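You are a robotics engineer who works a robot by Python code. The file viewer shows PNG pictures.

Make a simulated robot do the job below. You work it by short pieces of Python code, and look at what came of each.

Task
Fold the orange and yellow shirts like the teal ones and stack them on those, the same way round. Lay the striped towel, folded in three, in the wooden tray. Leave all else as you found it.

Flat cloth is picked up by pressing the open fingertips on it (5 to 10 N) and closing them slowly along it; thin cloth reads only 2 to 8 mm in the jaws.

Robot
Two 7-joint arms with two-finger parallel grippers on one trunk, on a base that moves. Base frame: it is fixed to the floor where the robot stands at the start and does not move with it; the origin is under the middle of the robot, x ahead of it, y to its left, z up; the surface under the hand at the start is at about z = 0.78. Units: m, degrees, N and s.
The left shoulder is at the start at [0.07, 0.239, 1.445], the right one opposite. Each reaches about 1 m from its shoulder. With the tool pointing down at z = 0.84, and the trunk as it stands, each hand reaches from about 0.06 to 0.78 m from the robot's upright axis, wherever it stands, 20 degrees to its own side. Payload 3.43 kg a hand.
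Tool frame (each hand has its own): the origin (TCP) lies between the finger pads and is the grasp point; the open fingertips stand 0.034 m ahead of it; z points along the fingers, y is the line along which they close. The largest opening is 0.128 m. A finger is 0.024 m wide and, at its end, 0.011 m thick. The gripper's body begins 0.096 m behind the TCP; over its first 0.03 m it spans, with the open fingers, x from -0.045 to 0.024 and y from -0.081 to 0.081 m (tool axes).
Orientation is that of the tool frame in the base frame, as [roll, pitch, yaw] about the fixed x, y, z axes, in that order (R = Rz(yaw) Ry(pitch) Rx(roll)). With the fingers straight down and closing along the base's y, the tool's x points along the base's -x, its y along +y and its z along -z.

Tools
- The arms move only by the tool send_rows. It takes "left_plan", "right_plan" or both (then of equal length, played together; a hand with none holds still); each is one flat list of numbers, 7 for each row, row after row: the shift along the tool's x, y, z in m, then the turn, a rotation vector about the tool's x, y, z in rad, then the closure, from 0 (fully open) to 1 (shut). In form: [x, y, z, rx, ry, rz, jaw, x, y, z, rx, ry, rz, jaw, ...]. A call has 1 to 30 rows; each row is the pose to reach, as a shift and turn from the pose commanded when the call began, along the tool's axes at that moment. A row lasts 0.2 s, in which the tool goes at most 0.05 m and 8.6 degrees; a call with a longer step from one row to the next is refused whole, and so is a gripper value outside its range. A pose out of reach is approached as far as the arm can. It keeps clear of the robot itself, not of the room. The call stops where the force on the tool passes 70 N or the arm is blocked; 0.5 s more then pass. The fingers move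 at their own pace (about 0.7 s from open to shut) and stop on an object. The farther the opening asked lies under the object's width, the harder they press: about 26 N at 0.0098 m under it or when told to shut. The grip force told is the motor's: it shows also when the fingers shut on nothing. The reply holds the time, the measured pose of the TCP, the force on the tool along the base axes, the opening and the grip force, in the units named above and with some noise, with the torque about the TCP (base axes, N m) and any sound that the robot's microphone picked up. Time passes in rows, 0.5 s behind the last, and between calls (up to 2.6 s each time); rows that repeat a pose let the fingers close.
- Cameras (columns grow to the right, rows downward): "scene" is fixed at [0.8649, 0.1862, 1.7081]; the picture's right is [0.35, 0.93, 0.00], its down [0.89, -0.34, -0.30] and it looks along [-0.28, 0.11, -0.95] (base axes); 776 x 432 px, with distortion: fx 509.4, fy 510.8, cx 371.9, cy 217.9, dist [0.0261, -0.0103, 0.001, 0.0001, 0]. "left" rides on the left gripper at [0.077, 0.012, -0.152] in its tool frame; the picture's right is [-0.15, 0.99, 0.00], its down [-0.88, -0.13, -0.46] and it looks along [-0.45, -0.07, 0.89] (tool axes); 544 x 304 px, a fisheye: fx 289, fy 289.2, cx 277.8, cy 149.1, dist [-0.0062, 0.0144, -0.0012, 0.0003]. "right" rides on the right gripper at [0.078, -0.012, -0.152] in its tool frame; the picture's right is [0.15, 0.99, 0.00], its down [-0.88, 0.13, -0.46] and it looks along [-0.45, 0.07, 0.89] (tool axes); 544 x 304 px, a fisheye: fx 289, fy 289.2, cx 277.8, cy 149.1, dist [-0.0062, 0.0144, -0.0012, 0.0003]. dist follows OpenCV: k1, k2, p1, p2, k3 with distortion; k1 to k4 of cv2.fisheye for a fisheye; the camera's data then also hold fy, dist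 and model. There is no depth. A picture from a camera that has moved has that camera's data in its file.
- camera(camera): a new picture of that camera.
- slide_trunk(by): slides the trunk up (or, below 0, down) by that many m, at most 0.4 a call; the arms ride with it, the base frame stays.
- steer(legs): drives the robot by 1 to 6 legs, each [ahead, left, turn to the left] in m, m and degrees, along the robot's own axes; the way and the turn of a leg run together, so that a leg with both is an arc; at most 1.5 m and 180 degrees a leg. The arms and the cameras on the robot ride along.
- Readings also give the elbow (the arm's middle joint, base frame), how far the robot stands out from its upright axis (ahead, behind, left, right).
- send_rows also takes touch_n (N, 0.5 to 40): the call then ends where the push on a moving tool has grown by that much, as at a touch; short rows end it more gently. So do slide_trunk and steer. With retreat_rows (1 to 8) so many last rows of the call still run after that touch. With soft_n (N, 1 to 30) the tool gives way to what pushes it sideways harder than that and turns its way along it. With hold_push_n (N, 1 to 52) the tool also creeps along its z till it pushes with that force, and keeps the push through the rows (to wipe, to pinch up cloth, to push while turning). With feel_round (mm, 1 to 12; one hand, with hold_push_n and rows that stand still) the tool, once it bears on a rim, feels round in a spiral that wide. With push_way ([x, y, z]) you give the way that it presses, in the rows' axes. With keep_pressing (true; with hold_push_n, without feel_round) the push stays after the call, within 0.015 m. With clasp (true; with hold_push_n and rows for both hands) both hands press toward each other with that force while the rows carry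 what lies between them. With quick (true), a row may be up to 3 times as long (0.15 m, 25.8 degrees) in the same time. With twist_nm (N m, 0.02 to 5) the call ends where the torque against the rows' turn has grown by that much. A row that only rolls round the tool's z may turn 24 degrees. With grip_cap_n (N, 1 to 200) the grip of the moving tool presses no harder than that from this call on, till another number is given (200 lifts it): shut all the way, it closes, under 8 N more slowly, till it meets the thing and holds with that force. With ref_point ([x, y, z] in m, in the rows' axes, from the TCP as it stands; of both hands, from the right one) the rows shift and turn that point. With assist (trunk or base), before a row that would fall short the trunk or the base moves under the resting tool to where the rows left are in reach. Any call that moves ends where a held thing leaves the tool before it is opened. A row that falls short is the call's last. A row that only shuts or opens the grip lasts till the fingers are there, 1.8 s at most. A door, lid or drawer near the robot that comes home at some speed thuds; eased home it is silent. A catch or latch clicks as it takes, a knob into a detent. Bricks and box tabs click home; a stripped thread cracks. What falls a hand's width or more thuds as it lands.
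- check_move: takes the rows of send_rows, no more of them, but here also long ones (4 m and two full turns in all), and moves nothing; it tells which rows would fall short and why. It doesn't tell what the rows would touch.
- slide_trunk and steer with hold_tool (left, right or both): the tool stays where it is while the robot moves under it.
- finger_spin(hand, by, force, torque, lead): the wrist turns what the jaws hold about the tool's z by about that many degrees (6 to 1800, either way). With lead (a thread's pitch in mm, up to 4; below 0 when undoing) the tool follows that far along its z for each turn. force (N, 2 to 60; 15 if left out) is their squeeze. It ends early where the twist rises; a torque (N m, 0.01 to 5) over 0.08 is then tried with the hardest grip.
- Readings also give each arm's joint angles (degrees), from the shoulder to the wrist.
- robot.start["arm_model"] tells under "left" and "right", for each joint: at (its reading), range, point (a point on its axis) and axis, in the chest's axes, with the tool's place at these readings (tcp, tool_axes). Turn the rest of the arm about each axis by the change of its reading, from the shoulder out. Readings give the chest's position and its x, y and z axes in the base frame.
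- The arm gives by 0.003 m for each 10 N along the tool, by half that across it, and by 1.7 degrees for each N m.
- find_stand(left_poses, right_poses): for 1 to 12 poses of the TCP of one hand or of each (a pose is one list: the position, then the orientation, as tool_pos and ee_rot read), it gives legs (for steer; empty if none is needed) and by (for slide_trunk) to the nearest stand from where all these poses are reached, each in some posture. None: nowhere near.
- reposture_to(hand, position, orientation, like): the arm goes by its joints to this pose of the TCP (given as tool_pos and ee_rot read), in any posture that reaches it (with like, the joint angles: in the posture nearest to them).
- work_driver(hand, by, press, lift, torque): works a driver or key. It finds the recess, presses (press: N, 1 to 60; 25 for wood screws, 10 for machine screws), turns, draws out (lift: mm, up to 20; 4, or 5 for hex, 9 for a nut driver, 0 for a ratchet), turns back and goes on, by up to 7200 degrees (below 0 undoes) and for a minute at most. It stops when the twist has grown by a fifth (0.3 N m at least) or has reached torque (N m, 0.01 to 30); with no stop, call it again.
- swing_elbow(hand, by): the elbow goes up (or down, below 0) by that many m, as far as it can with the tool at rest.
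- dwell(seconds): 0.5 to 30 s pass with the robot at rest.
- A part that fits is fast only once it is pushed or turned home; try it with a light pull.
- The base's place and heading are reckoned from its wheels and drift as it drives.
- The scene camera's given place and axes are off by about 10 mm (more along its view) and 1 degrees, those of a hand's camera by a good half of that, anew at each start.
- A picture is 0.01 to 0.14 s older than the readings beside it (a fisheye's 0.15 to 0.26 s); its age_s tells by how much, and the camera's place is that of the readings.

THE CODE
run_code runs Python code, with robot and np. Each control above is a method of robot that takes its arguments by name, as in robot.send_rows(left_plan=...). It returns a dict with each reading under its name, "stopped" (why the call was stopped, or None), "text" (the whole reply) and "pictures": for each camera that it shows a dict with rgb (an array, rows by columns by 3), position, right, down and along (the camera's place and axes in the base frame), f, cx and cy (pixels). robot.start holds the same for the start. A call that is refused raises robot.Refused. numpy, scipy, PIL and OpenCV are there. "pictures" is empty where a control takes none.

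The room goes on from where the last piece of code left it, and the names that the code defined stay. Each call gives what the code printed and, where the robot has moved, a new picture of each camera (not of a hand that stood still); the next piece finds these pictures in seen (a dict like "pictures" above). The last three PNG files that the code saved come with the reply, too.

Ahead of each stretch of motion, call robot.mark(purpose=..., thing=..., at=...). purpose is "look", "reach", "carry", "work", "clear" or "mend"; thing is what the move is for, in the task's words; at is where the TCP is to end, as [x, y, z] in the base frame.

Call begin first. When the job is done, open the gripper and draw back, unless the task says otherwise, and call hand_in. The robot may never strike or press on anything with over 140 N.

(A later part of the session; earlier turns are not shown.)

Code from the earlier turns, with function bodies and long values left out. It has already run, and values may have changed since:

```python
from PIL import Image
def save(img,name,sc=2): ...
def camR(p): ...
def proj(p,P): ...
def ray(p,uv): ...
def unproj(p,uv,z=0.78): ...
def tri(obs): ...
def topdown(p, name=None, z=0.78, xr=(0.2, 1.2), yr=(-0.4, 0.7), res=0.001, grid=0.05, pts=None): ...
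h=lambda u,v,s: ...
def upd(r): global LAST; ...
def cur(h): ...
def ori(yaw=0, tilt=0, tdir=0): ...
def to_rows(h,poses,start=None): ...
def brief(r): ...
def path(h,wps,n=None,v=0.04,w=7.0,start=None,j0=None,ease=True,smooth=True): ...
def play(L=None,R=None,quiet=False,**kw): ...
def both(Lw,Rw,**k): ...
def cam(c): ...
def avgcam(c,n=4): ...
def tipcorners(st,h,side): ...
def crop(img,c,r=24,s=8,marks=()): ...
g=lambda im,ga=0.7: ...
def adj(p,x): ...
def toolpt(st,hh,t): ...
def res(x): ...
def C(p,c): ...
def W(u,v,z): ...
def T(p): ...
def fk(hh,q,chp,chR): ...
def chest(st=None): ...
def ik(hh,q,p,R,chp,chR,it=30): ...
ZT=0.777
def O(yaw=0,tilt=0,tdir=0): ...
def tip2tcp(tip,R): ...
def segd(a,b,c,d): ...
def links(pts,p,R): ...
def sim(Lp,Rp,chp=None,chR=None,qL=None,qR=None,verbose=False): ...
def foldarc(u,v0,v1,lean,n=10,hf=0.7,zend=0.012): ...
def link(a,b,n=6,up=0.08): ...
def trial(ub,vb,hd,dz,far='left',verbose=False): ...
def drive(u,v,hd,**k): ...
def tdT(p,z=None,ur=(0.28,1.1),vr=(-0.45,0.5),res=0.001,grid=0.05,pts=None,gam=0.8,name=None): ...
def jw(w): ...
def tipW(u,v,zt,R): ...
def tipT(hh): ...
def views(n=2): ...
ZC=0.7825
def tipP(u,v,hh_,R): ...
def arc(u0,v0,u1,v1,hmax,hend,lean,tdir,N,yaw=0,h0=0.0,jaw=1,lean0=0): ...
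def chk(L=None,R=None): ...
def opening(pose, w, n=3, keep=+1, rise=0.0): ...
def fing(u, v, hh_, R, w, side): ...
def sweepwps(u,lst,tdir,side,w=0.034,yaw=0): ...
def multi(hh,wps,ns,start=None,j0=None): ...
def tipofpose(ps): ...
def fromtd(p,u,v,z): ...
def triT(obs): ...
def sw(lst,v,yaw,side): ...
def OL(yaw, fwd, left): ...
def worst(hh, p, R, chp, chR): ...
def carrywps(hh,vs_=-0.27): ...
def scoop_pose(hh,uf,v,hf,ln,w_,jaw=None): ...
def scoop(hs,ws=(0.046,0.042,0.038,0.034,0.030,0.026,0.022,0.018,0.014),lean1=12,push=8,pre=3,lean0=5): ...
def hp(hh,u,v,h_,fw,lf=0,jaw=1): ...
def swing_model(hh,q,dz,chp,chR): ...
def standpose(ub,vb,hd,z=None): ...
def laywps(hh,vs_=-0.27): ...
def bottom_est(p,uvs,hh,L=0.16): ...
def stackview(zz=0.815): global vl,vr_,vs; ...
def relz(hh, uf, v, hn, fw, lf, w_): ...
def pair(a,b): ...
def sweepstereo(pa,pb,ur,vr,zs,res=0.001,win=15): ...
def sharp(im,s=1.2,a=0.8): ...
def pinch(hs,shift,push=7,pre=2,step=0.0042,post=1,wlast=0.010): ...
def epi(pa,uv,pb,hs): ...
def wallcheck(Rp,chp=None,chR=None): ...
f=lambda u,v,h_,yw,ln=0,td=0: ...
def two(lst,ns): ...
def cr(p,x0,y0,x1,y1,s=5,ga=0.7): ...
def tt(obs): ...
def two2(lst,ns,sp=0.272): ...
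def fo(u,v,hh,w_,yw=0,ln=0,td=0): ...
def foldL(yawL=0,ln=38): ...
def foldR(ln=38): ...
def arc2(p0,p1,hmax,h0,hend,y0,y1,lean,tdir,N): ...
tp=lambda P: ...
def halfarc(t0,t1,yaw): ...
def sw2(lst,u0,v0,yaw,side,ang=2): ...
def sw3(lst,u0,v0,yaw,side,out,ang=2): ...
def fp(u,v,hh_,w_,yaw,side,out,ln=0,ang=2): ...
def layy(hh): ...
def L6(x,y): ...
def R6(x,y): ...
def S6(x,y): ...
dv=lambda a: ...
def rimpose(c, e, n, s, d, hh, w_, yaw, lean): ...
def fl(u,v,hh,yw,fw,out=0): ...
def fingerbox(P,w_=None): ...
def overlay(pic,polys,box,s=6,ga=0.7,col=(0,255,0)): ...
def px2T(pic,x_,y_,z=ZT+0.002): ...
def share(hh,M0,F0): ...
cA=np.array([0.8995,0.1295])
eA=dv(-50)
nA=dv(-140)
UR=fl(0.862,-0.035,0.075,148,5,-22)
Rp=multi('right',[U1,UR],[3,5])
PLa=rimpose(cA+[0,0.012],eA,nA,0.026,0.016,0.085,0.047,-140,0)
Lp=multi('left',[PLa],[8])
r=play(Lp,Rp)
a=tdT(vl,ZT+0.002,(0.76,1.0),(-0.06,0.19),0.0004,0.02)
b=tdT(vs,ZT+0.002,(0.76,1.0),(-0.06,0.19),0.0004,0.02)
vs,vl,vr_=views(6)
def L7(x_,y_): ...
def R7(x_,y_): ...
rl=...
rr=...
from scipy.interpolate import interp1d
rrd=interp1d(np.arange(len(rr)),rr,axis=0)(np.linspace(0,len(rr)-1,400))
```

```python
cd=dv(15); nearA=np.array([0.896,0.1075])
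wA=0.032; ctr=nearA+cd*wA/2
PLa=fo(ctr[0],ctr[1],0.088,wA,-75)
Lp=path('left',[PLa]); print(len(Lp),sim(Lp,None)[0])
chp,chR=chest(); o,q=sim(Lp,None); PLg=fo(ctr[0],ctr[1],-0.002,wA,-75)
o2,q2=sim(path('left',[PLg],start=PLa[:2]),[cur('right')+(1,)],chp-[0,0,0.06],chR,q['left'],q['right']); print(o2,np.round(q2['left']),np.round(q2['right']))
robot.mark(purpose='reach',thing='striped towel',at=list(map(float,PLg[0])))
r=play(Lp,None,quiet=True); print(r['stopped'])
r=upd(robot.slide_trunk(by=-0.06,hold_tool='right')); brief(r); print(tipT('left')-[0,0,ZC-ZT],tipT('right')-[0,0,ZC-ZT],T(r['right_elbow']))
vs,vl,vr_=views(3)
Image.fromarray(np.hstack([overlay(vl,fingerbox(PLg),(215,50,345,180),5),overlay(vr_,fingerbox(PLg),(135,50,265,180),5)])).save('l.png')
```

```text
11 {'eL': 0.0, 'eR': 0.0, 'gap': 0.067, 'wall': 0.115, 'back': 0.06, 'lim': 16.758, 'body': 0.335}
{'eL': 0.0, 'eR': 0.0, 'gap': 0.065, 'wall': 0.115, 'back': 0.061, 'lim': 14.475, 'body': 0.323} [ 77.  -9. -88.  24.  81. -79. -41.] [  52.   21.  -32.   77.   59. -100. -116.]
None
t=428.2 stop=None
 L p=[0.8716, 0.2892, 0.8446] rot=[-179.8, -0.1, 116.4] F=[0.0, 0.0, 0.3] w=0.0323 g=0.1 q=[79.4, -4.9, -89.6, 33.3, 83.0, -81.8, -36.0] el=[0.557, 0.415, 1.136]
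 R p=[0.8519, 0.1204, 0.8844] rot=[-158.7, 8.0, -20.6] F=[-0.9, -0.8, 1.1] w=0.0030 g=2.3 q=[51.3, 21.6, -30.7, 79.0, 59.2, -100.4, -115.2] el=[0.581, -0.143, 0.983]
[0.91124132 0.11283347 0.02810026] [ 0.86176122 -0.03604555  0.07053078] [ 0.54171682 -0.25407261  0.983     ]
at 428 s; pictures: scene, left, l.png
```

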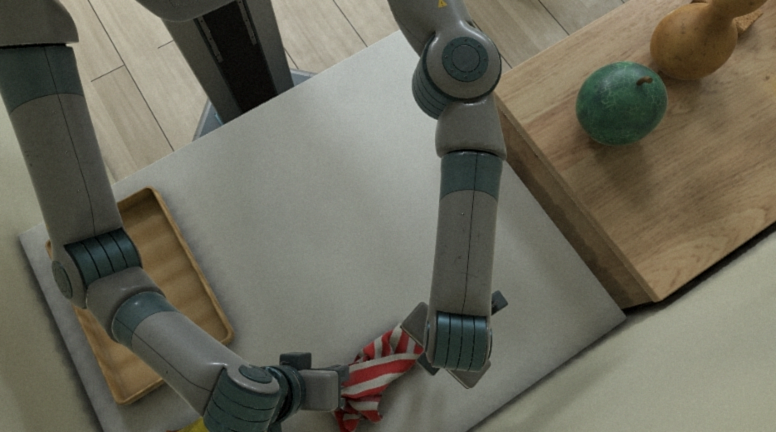

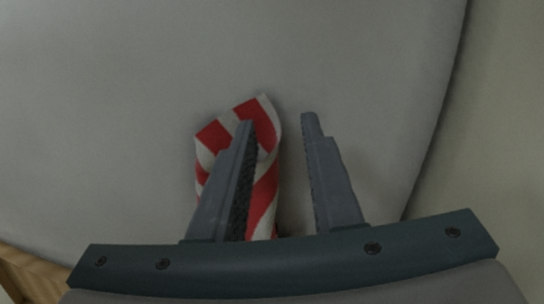

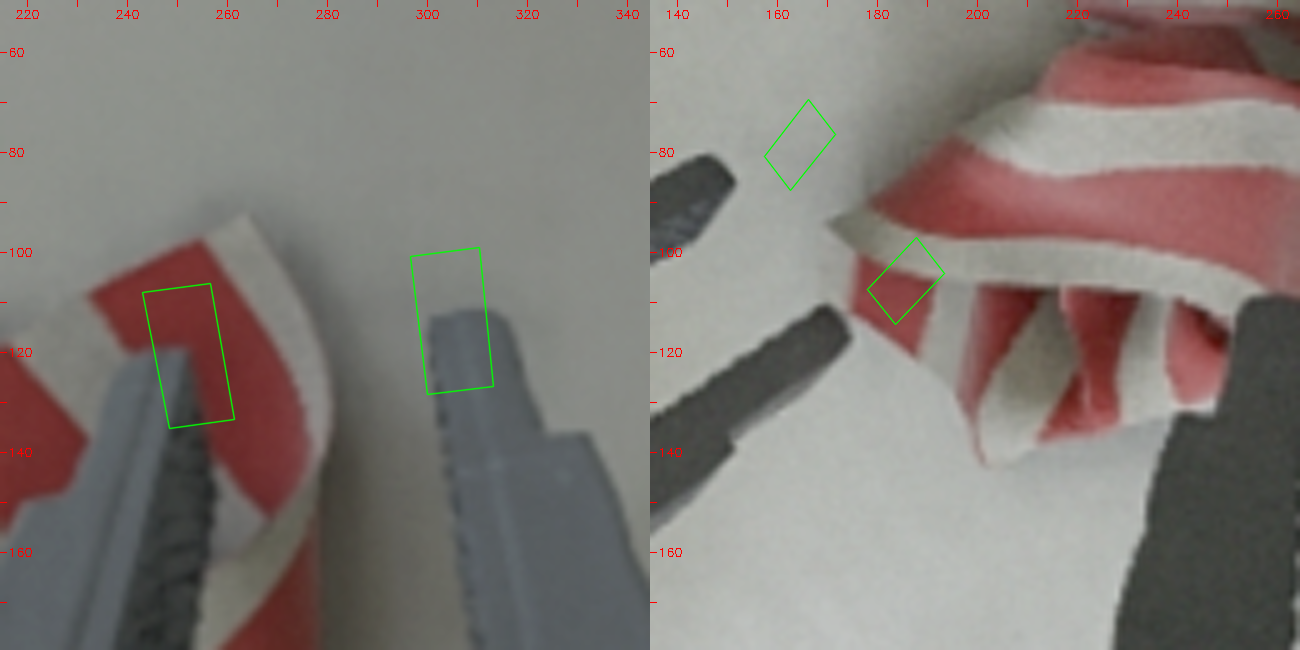

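```python
PLg=fo(ctr[0],ctr[1],-0.0005,wA,-75)
Lp=multi('left',[(PLg[0]+[0,0,0.008],PLg[1],PLg[2]),PLg],[2,2])
r=play(Lp,None,quiet=True); print(r['stopped'],r['left_ft_force'],tipT('left')-[0,0,ZC-ZT])
robot.mark(purpose='work',thing='striped towel',at=list(map(float,PLg[0])))
r=pinch(['left'],{'left':[0.012*cd[0],0.012*cd[1],0]},push=6,step=0.004,pre=2)
vs,vl,vr_=views(3)
Image.fromarray(np.hstack([cr(vl,215,50,345,180,5),cr(vr_,135,50,265,180,5)])).save('l.png')
```

```text
None [-0.5, 0.9, 2.4] [ 9.11677134e-01  1.11005964e-01 -6.99792860e-04]
t=431.7 stop=None
 L p=[0.8817, 0.291, 0.8157] rot=[180.0, 0.1, 116.3] F=[-1.6, -1.7, 6.2] w=0.0089 g=17.7 q=[77.2, -12.9, -88.3, 14.3, 82.4, -78.7, -47.0] el=[0.552, 0.355, 1.1241]
 R p=[0.8519, 0.1202, 0.8841] rot=[-158.7, 8.0, -20.6] F=[-1.3, -0.3, 0.8] w=0.0030 g=3.0 q=[51.4, 21.6, -30.8, 78.6, 59.2, -100.3, -115.4] el=[0.581, -0.142, 0.983]
left tip [ 9.216e-01  1.125e-01 -8.000e-04]
at 432 s; pictures: scene, left, l.png
```

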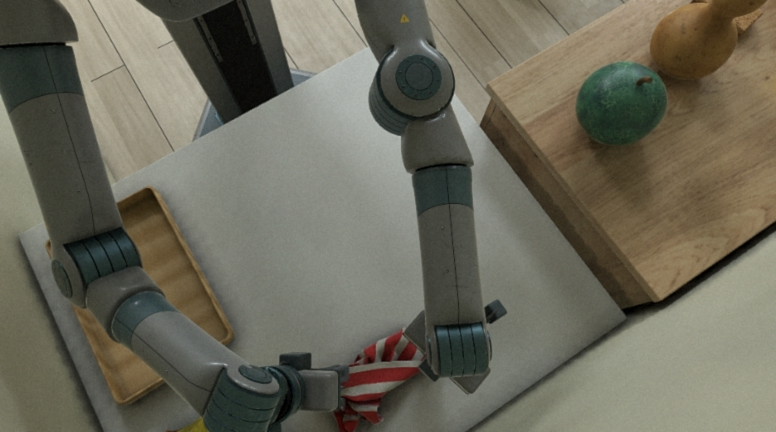

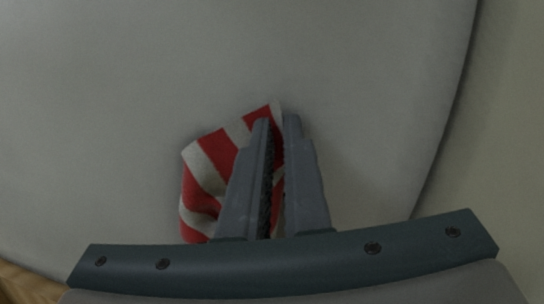

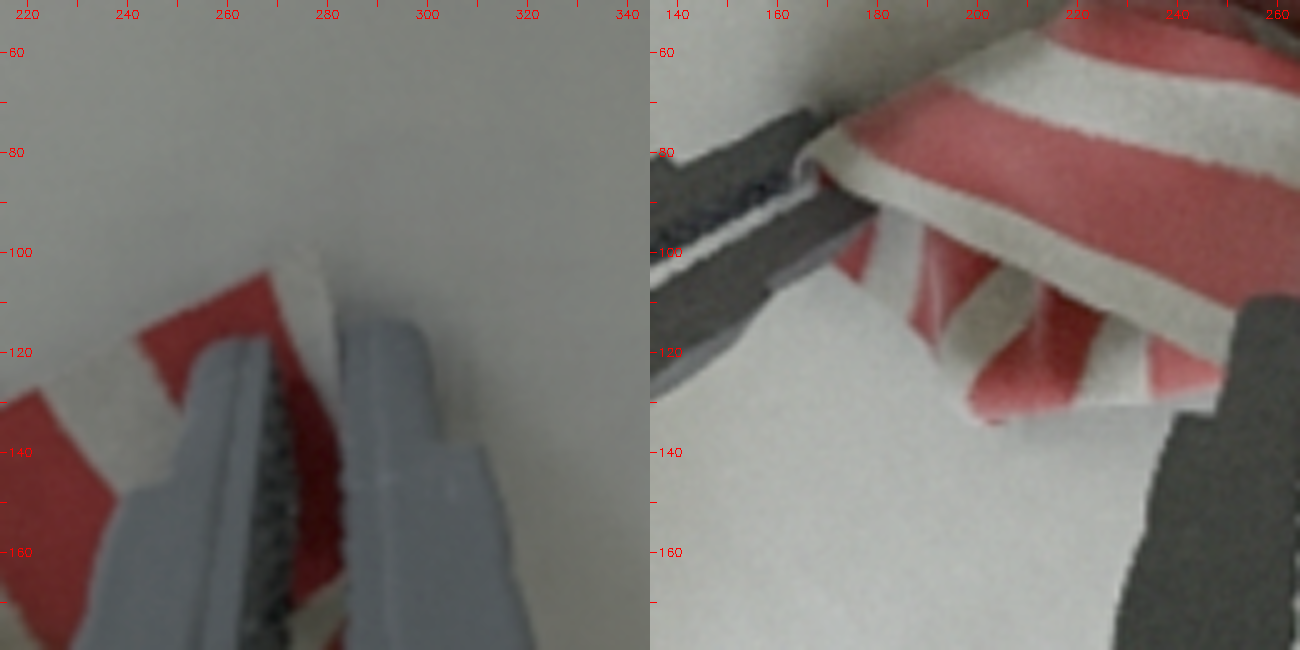

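```python
p,R=cur('left')
rows=[(p+[0,0,0.001],R,1),(p+[0,0,0.003],R,1),(p+[0,0,0.006],R,1)]
U=fl(0.895,0.125,0.06,-85,8,0)
rows+=multi('left',[U],[4],start=rows[-1][:2])
robot.mark(purpose='work',thing='striped towel',at=list(map(float,U[0])))
r=play(rows,None)
vs,vl,vr_=views(3)
save(g(vl['rgb'],0.7),'l.png',2); save(g(vr_['rgb'],0.7),'r.png',2)
```

```text
t=434.6 stop=None
 L p=[0.8478, 0.2981, 0.8735] rot=[171.9, 0.7, 106.4] F=[-0.1, 1.0, -0.1] w=0.0020 g=25.3 q=[81.5, 6.8, -91.1, 61.8, 76.5, -79.4, -28.3] el=[0.547, 0.502, 1.149]
 R p=[0.8525, 0.1204, 0.8838] rot=[-158.7, 8.0, -20.6] F=[-2.0, -0.4, 0.7] w=0.0030 g=2.6 q=[51.3, 21.6, -30.8, 78.8, 59.2, -100.3, -115.4] el=[0.581, -0.143, 0.983]
at 435 s; pictures: scene, left, l.png, r.png
```

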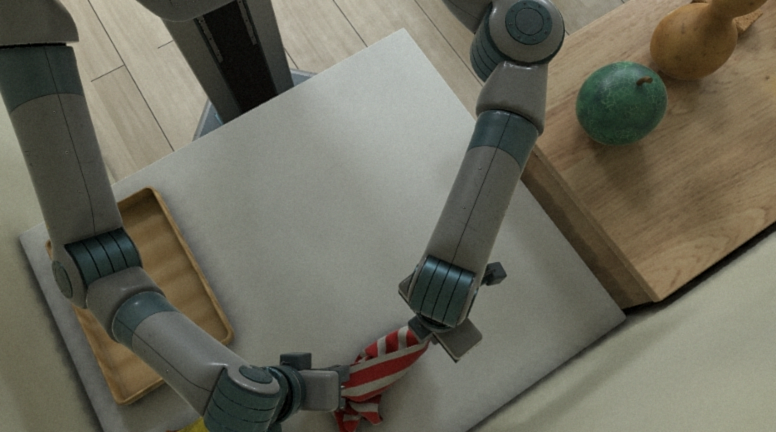

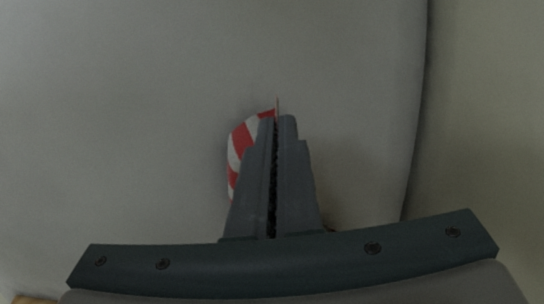

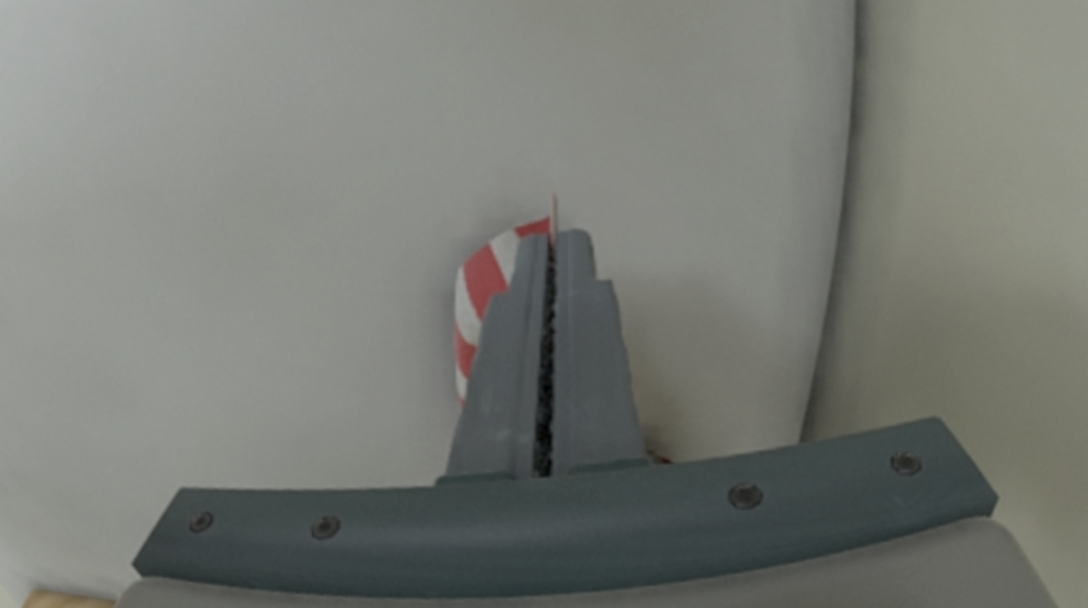

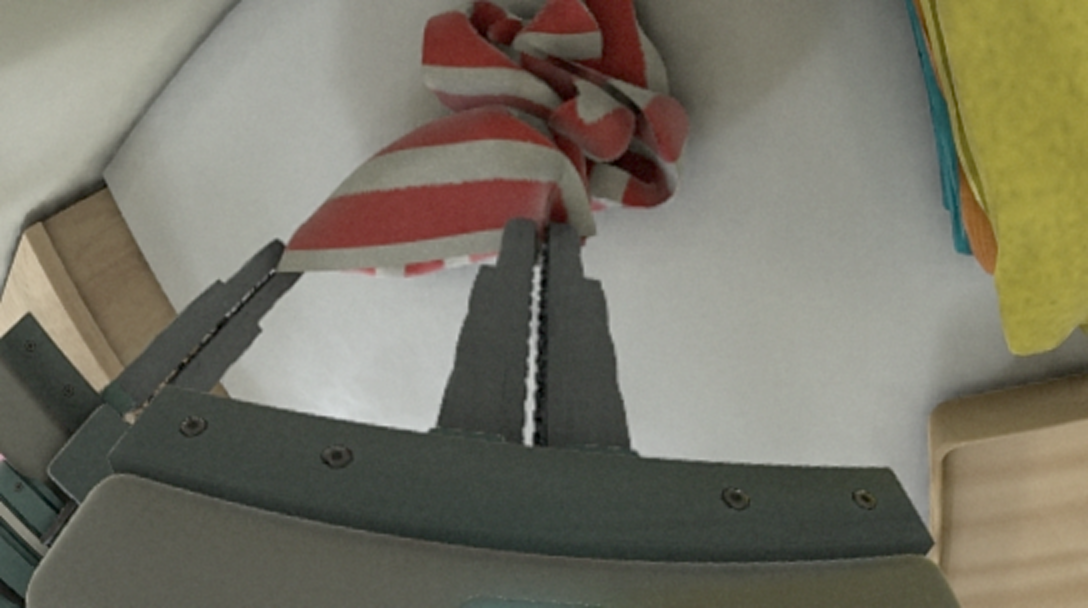

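```python
SP=0.163
def tw(u,vm,hh,fwL,fwR=None,yl=-90,yr=180,oL=0,oR=0,sp=None):
    sp=SP if sp is None else sp; fwR=fwL if fwR is None else fwR
    return fl(u,vm+sp/2,hh,yl,fwL,oL),fl(u,vm-sp/2,hh,yr,fwR,oR)
a1=(fl(0.875,0.165,0.15,-88,18,0),fl(0.86,0.003,0.155,168,18,-10))
a2=tw(0.85,0.13,0.29,30)
Lp=multi('left',[a1[0],a2[0]],[4,5]); Rp=multi('right',[a1[1],a2[1]],[4,5])
print([round(float(np.linalg.norm(tp(a)-tp(b))),3) for a,b in zip(Lp,Rp)])
o,q=sim(Lp,Rp); print(o,np.round(q['left']),np.round(q['right']),wallcheck(Rp).min()); chk(Lp,Rp)
```

```text
[0.165, 0.164, 0.163, 0.163, 0.162, 0.162, 0.162, 0.163, 0.163]
{'eL': 0.0, 'eR': 0.0, 'gap': 0.027, 'wall': 0.117, 'back': 0.111, 'lim': 4.911, 'body': 0.385} [ 99.  27. -88. 103.  70. -87. -14.] [  77.   19.  -57.  102.   51. -110. -117.] -0.335
every row is in reach
at 435 s; pictures: scene
```

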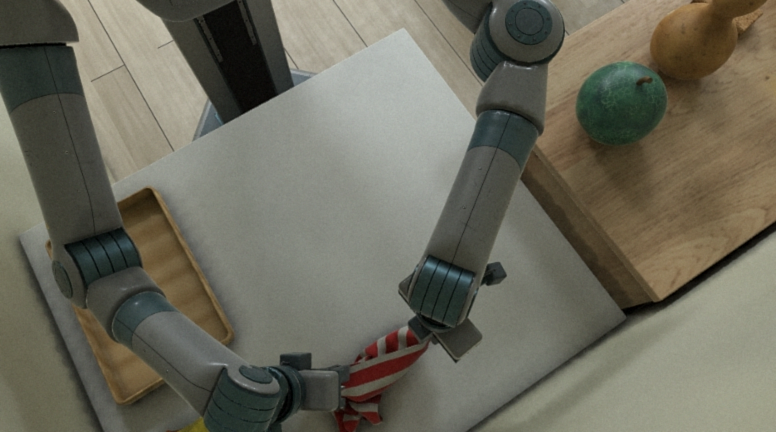

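```python
robot.mark(purpose='work',thing='striped towel',at=list(map(float,a2[0][0]+[0,0,0.17])))
r=play(Lp,Rp); print(T(r['right_elbow']))
if not r['stopped'] and r['right_gripper_width']>0.0022 and r['left_gripper_width']>0.0012:
    r=upd(robot.slide_trunk(by=0.17)); brief(r)
print(tipT('left')-[0,0,ZC-ZT],tipT('right')-[0,0,ZC-ZT],r['chest position'])
vs,vl,vr_=views(3)
save(g(vl['rgb'],0.7),'l.png',2); save(g(vr_['rgb'],0.7),'r.png',2)
```

```text
t=437.8 stop=None
 L p=[0.7752, 0.3713, 1.1023] rot=[150.2, 0.1, 101.1] F=[-0.3, 1.3, -0.1] w=0.0020 g=26.1 q=[99.2, 27.0, -87.9, 103.3, 70.3, -87.0, -13.5] el=[0.487, 0.64, 1.28]
 R p=[0.8062, 0.2119, 1.1024] rot=[179.6, -29.8, 11.5] F=[1.1, 0.0, 2.1] w=0.0030 g=3.1 q=[85.8, 23.3, -69.1, 102.7, 60.2, -101.6, -109.9] el=[0.651, -0.128, 1.197]
[ 0.61329904 -0.25307962  1.197     ]
t=440.5 stop=None
 L p=[0.7762, 0.372, 1.2718] rot=[150.2, 0.1, 101.1] F=[-0.7, 1.2, -0.1] w=0.0020 g=25.9 q=[99.3, 27.0, -87.7, 103.2, 70.4, -87.3, -13.6] el=[0.486, 0.64, 1.448]
 R p=[0.8071, 0.2119, 1.2712] rot=[179.6, -29.7, 11.5] F=[0.9, 0.1, 1.3] w=0.0030 g=2.5 q=[86.1, 23.3, -69.3, 102.7, 60.5, -101.6, -109.8] el=[0.651, -0.128, 1.367]
[0.8509419  0.21258478 0.45979602] [0.84982099 0.04946555 0.45916725] [0.1187, 0.1558, 1.3827]
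at 441 s; pictures: scene, right, left, l.png, r.png
```

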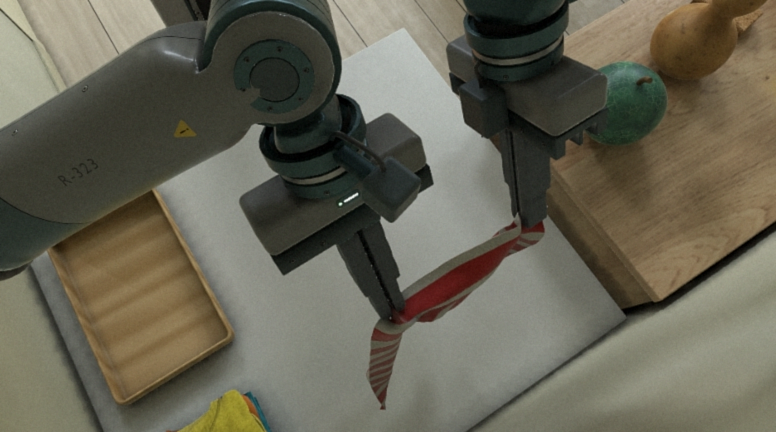

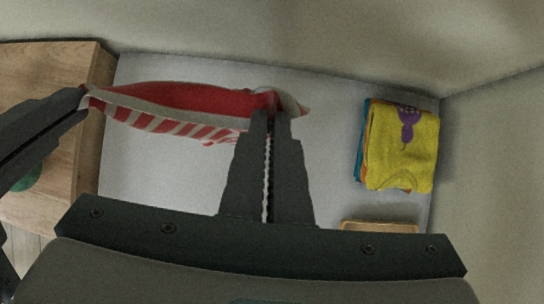

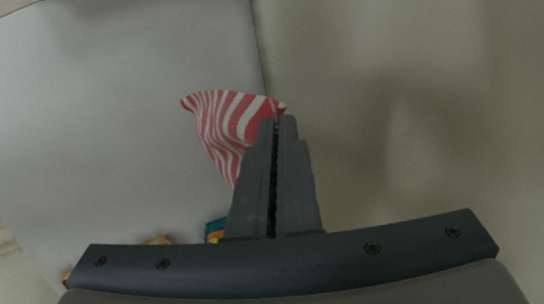

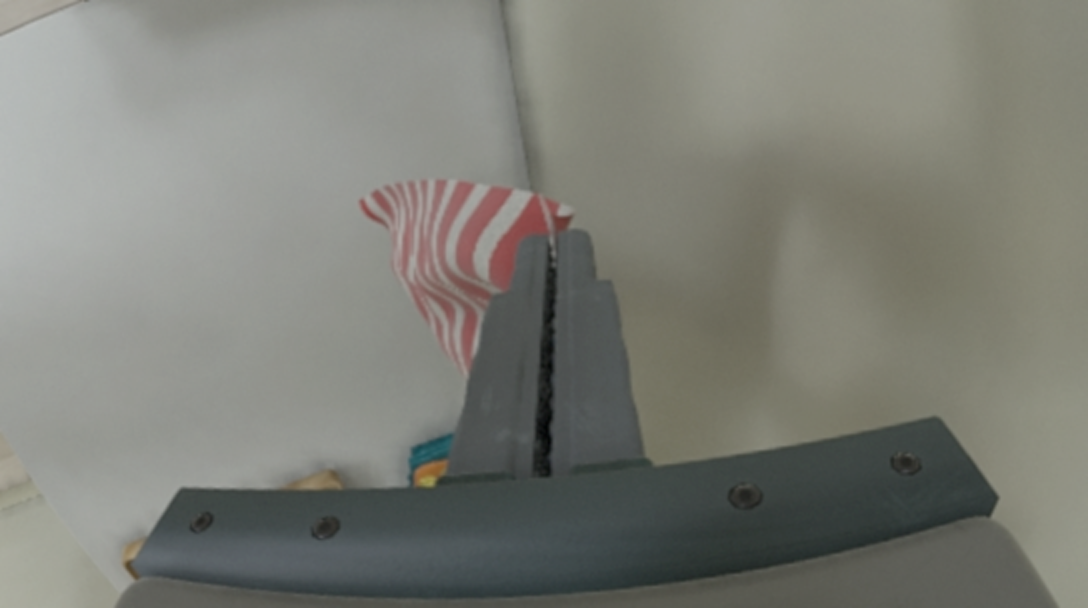

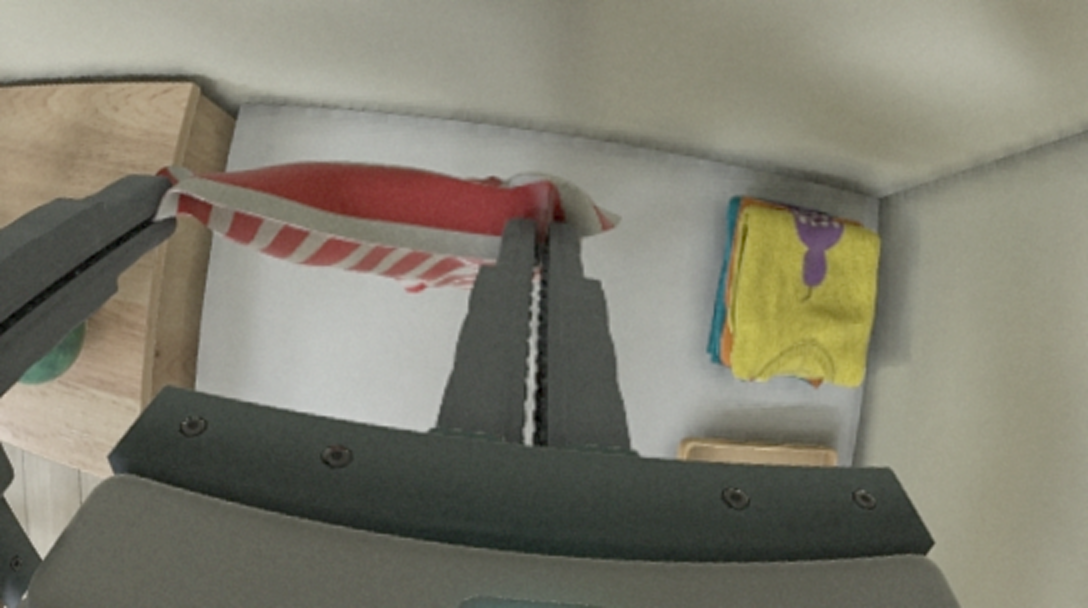

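```python
vs,vl,vr_=views(6)
Image.fromarray(cr(vl,165,75,305,200,8,0.7)).save('l.png')
Image.fromarray(cr(vr_,180,70,330,160,8,0.7)).save('r.png')
Image.fromarray(cr(vs,350,200,570,425,5,0.7)).save('s.png')
print(triT([(vl,(180,101)),(vr_,(203,145))]))
print(triT([(vs,(383,410)),(vr_,(311,110))]))
```

```text
(array([0.84  , 0.165 , 0.0797]), [array([ 0.4, -0.2]), array([0. , 0.4])])
(array([ 0.9251, -0.0114,  0.2247]), [array([-11.8,  -3.9]), array([-5.6, -8.6])])
at 442 s; pictures: l.png, r.png, s.png
```

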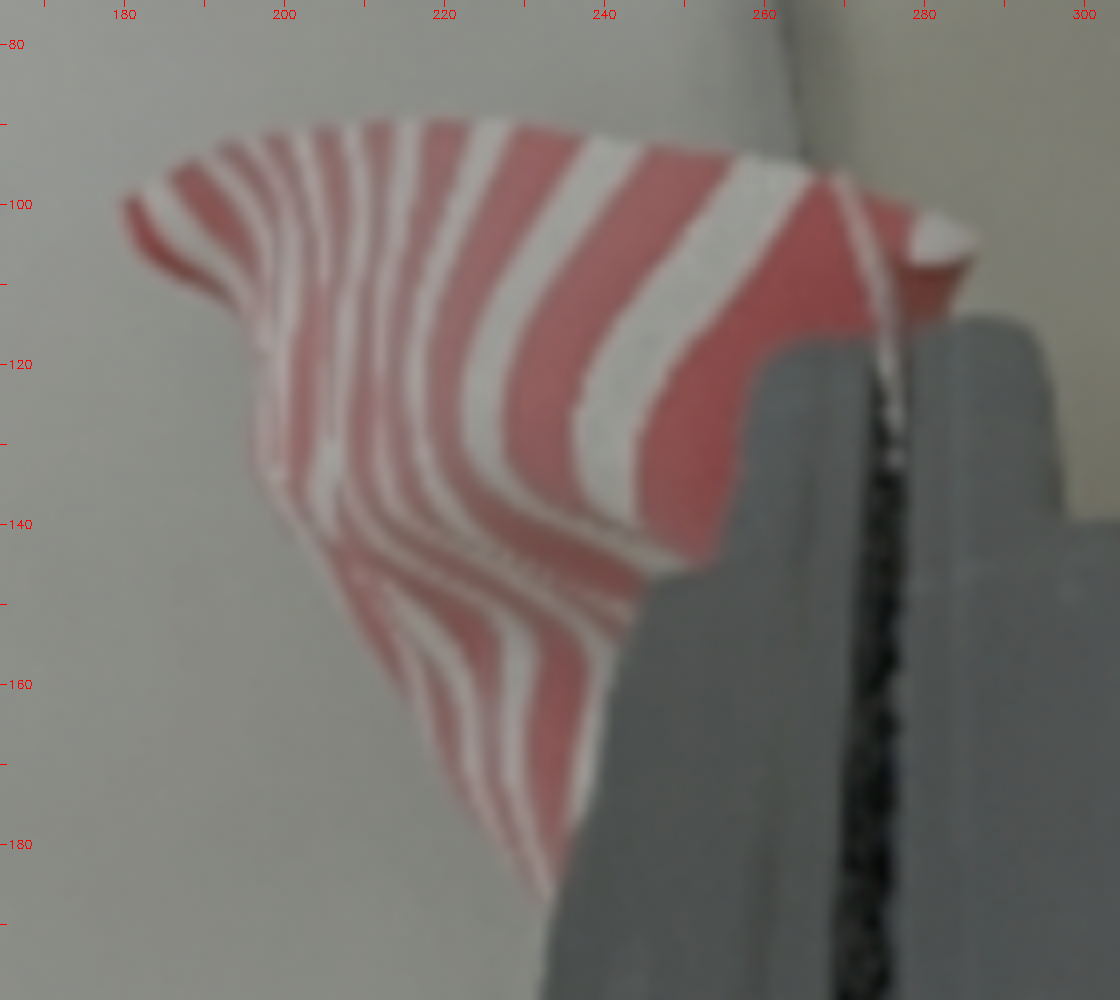

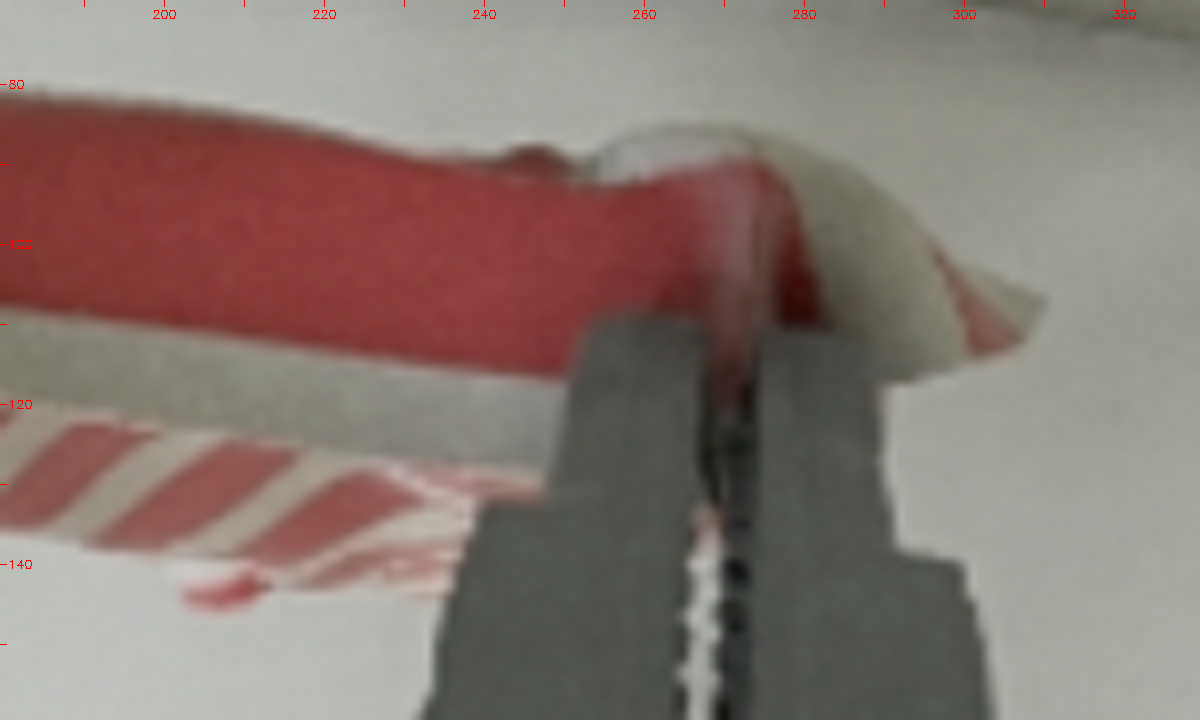

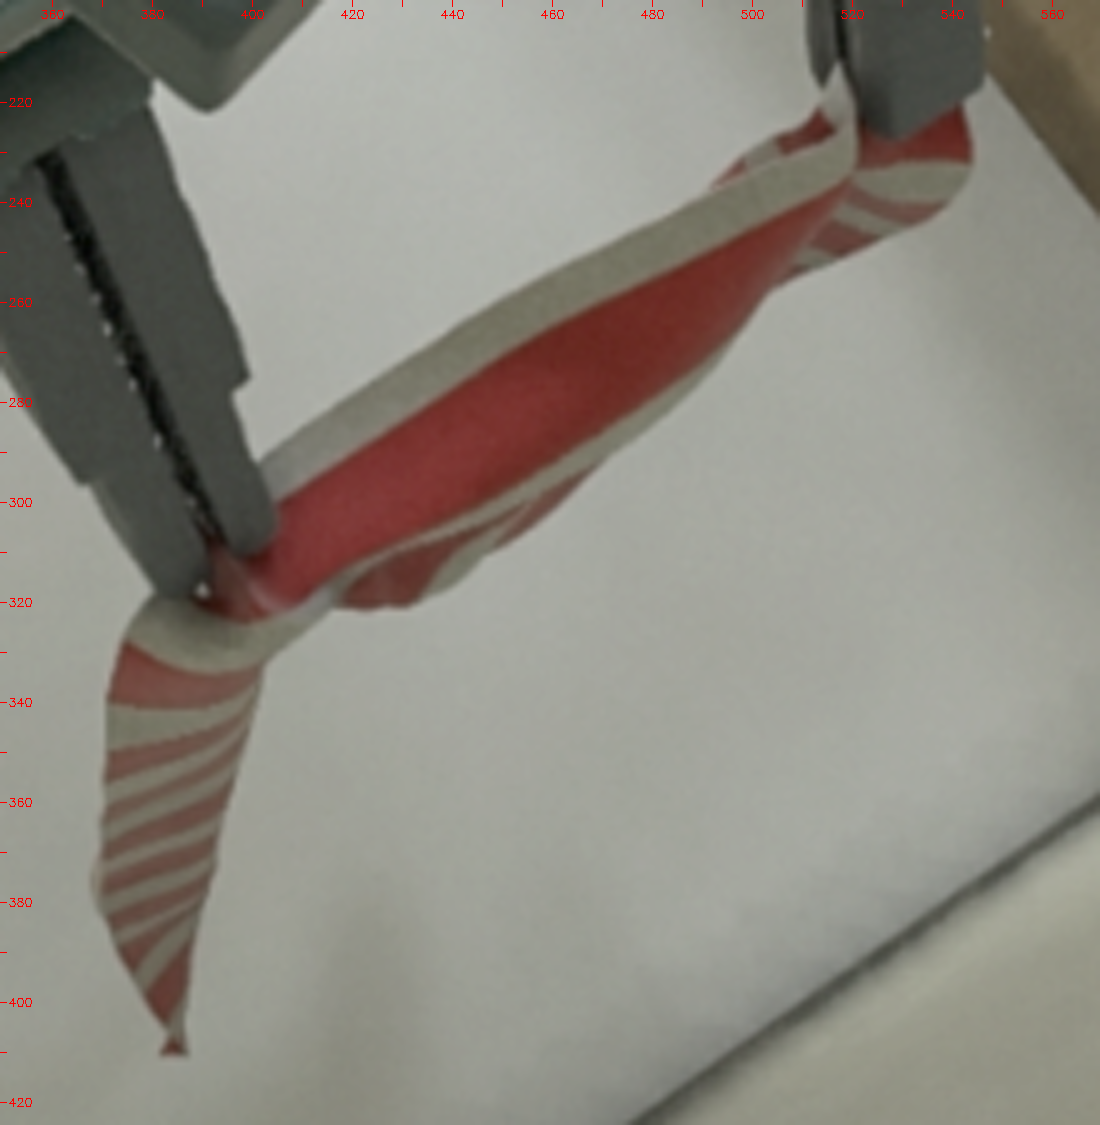

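```python
print(T(unproj(vs,(384,410),ZC+0.075)),T(unproj(vs,(384,410),ZC+0.09)))
for bu,bv in ((0.02,0.17),(0.05,0.17)):
    cp,cR=standpose(bu,bv,0,1.3827); du,dvv=bu-0.144,bv-0.128
    st=tw(0.85+du,0.131+dvv,0.46,30); vm=0.131+dvv
    uF=bu+0.42
    ws=[tw(uF+0.355,vm,0.415,36),tw(uF+0.215,vm,0.355,25),tw(uF+0.10,vm,0.245,14),tw(uF,vm,0.135,5)]
    ns=[4,5,5,6]
    Lp=multi('left',[w_[0] for w_ in ws],ns,start=st[0][:2]); Rp=multi('right',[w_[1] for w_ in ws],ns,start=st[1][:2])
    o,q=sim(Lp,Rp,cp,cR); print(bu,o,np.round(q['left']),np.round(q['right']),wallcheck(Rp,cp,cR).min())
    e_=tw(uF+0.135,vm,0.012,-30)
    L2=multi('left',[e_[0]],[8],start=Lp[-1][:2]); R2=multi('right',[e_[1]],[8],start=Rp[-1][:2])
    o,q=sim(L2,R2,cp,cR,q['left'],q['right']); print('  fold',o,np.round(q['left']),np.round(q['right']),wallcheck(R2,cp,cR).min())
    e2=tw(uF+0.265,vm,0.0,0,yl=-90,yr=90,sp=0.22)
    L3=multi('left',[e2[0]],[14],start=L2[-1][:2]); R3=multi('right',[e2[1]],[16],start=R2[-1][:2])
    o,q=sim(L3,R3,cp,cR,q['left'],q['right']); print('  far',o,np.round(q['left']),np.round(q['right']),wallcheck(R3,cp,cR).min())
```

```text
[[ 0.94845782 -0.00182949  0.8575    ]] [[ 0.94741381 -0.00162411  0.8725    ]]
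0.02 {'eL': 0.0, 'eR': 0.0, 'gap': 0.027, 'wall': 0.126, 'back': 0.248, 'lim': 11.813, 'body': 0.209} [  70.   29. -103.  126.   58.  -84.   11.] [  52.   28.  -82.  125.   52. -100.  -89.] -0.246
  fold {'eL': 0.0, 'eR': 0.0, 'gap': 0.027, 'wall': 0.129, 'back': 0.296, 'lim': 17.66, 'body': 0.237} [ 63.   7. -98.  44.  98. -87. -54.] [  56.    6.  -78.   43.   79.  -95. -144.] -0.245
  far {'eL': 0.0, 'eR': 0.0, 'gap': 0.032, 'wall': 0.236, 'back': 0.268, 'lim': 21.162, 'body': 0.329} [  66.   13. -101.   53.   80.  -63.  -45.] [ 55.  11. -73.  53.  58. -76. -50.] -0.14
0.05 {'eL': 0.0, 'eR': 0.0, 'gap': 0.027, 'wall': 0.126, 'back': 0.218, 'lim': 11.813, 'body': 0.209} [  70.   29. -103.  126.   58.  -84.   11.] [  52.   28.  -82.  125.   52. -100.  -89.] -0.246
  fold {'eL': 0.0, 'eR': 0.0, 'gap': 0.027, 'wall': 0.129, 'back': 0.266, 'lim': 17.66, 'body': 0.237} [ 63.   7. -98.  44.  98. -87. -54.] [  56.    6.  -78.   43.   79.  -95. -144.] -0.245
  far {'eL': 0.0, 'eR': 0.0, 'gap': 0.032, 'wall': 0.236, 'back': 0.238, 'lim': 21.162, 'body': 0.329} [  66.   13. -101.   53.   80.  -63.  -45.] [ 55.  11. -73.  53.  58. -76. -50.] -0.14
at 442 s; pictures: none, as the robot has not moved
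```

```python
vm=0.173; uF=0.47
ws=[tw(uF+0.355,vm,0.415,36),tw(uF+0.215,vm,0.355,25),tw(uF+0.10,vm,0.245,14),tw(uF-0.005,vm,0.13,5)]
robot.mark(purpose='carry',thing='striped towel',at=list(map(float,ws[-1][0][0])))
r=drive(0.05,0.17,0)
ns=[4,5,5,6]
Lp=multi('left',[w_[0] for w_ in ws],ns); Rp=multi('right',[w_[1] for w_ in ws],ns)
print([round(float(np.linalg.norm(tp(a)-tp(b))),3) for a,b in zip(Lp,Rp)])
print(sim(Lp,Rp)[0]); 
txt=robot.check_move(left_plan=to_rows('left',Lp),right_plan=to_rows('right',Rp))['text']; print(txt)
if 'every row is in reach' in txt and not r['stopped']:
    r=play(Lp,Rp); print(T(r['right_elbow']))
vs,vl,vr_=views(3)
tdT(vs,ZT+0.002,(0.35,0.9),(-0.05,0.4),0.0006,0.05,name='td.png')
save(g(vl['rgb'],0.7),'l.png',2); save(g(vr_['rgb'],0.7),'r.png',2)
```

```text
t=444.3 stop=None
 L p=[0.6757, 0.3966, 1.2709] rot=[150.4, 0.0, 101.3] F=[-0.3, 1.2, -0.6] w=0.0020 g=26.4 q=[99.3, 26.9, -87.7, 103.1, 70.4, -87.2, -13.7] el=[0.383, 0.664, 1.448]
 R p=[0.7072, 0.237, 1.2704] rot=[179.6, -29.7, 11.8] F=[1.0, 1.0, 1.2] w=0.0030 g=2.3 q=[86.1, 23.3, -69.3, 102.6, 60.5, -101.5, -109.9] el=[0.551, -0.104, 1.367]
base [0.0437 0.1718 0.    ] 0.09999999999999964 [0.72, 0.3, 0.47, 0.46]
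[0.163, 0.163, 0.163, 0.163, 0.163, 0.163, 0.163, 0.163, 0.163, 0.163, 0.163, 0.163, 0.163, 0.163, 0.163, 0.163, 0.163, 0.163, 0.163, 0.163]
{'eL': 0.0, 'eR': 0.0, 'gap': 0.026, 'wall': 0.126, 'back': 0.218, 'lim': 11.638, 'body': 0.201}
every row is in reach
t=449.7 stop=None
 L p=[0.403, 0.3394, 0.9461] rot=[174.8, 0.2, 101.5] F=[0.4, 0.4, 0.1] w=0.0020 g=25.8 q=[69.1, 28.3, -102.9, 126.8, 56.1, -84.6, 13.0] el=[0.354, 0.668, 1.236]
 R p=[0.4343, 0.1802, 0.9463] rot=[179.9, -4.9, 11.2] F=[0.3, -0.3, 1.2] w=0.0030 g=2.8 q=[56.9, 28.8, -88.5, 126.5, 52.8, -95.8, -84.6] el=[0.482, -0.154, 1.17]
[ 0.44248056 -0.2454607   1.17      ]
at 450 s; pictures: scene, right, left, td.png, l.png, r.png
```

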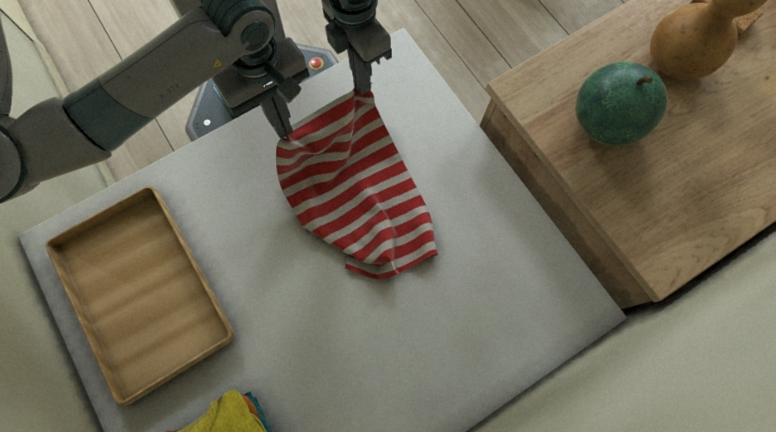

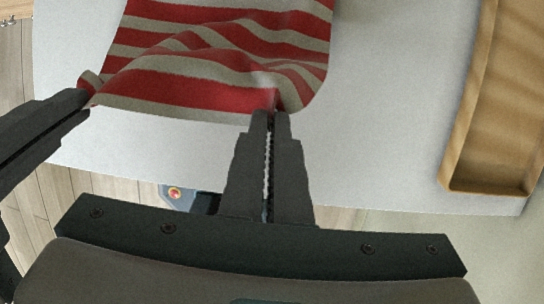

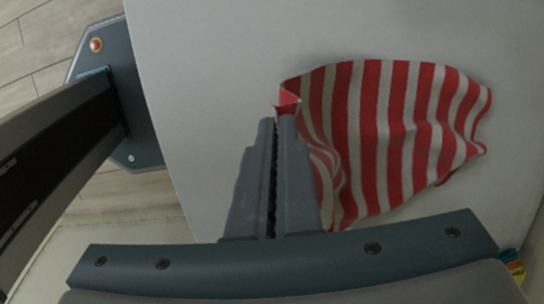

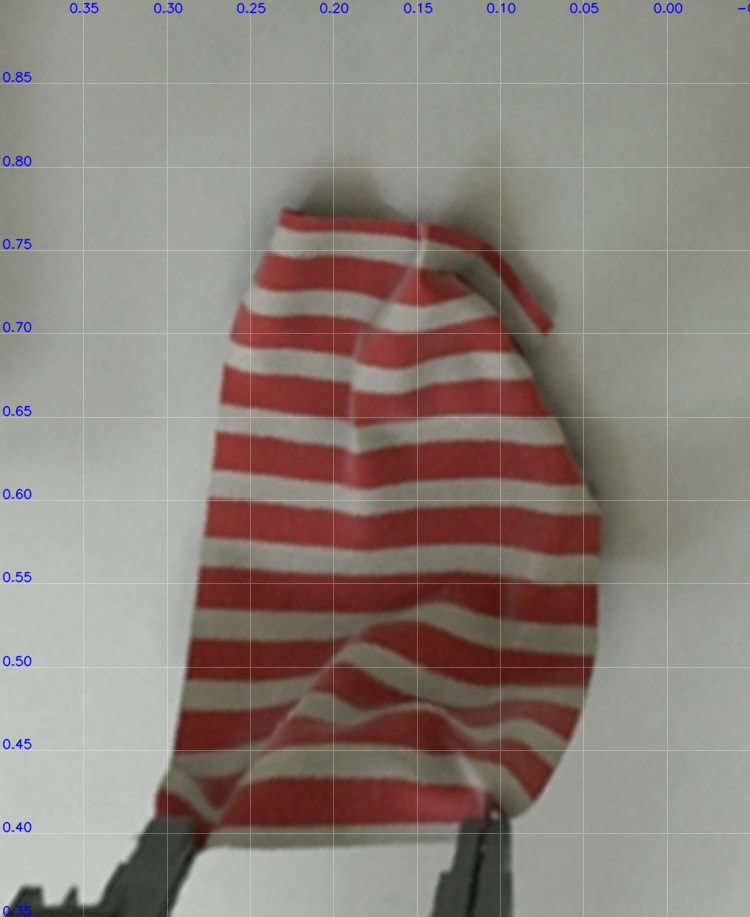

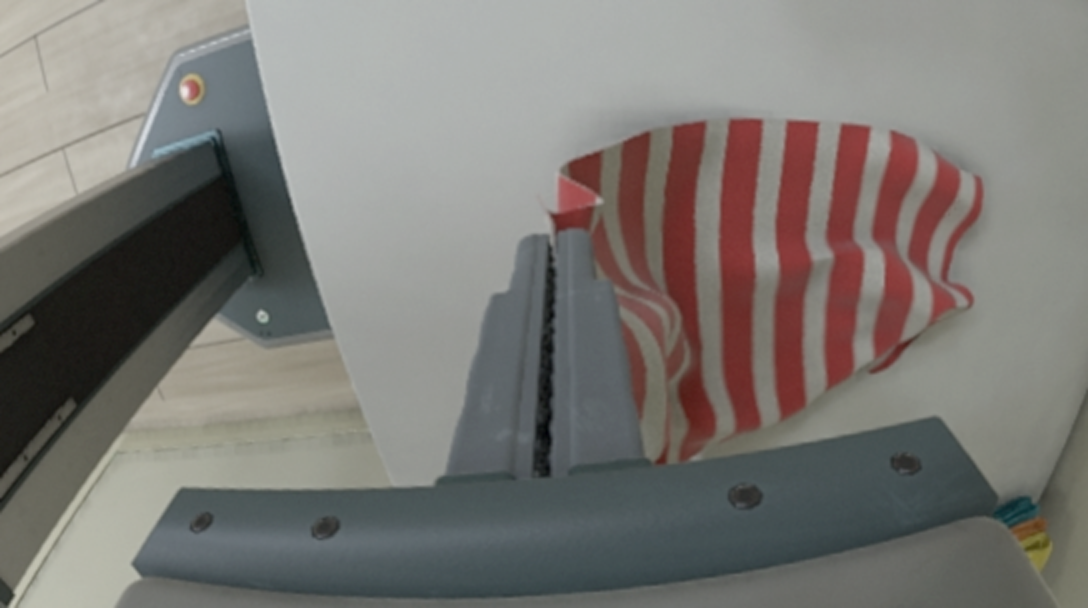

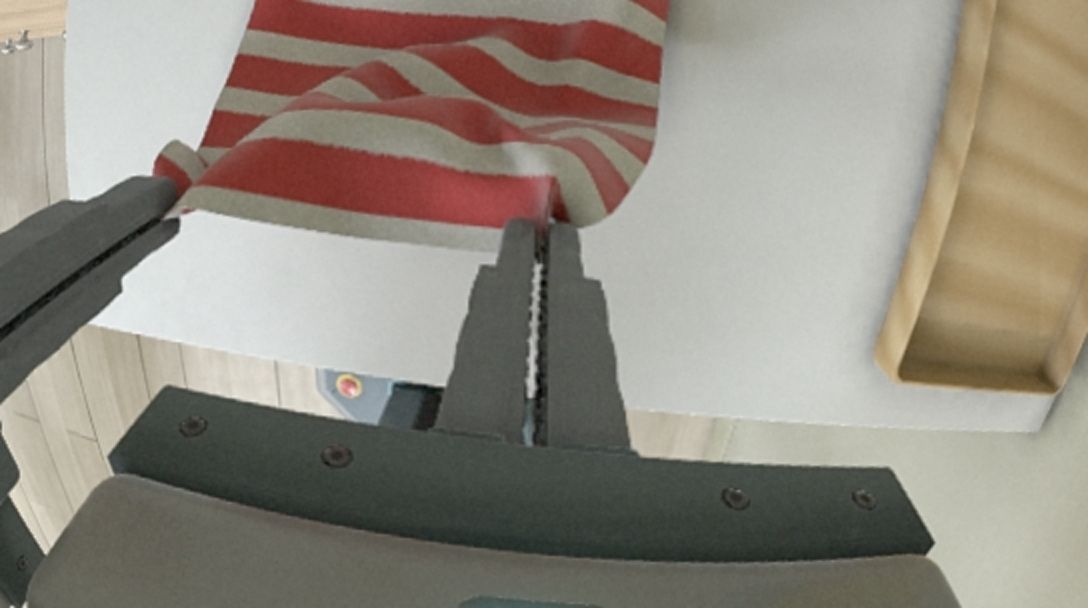

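```python
vs,vl,vr_=views(8)
Image.fromarray(cr(vs,290,170,450,295,8,0.7)).save('s.png')
Image.fromarray(cr(vl,380,50,505,215,7,0.7)).save('l.png')
```

```text
at 450 s; pictures: s.png, l.png
```

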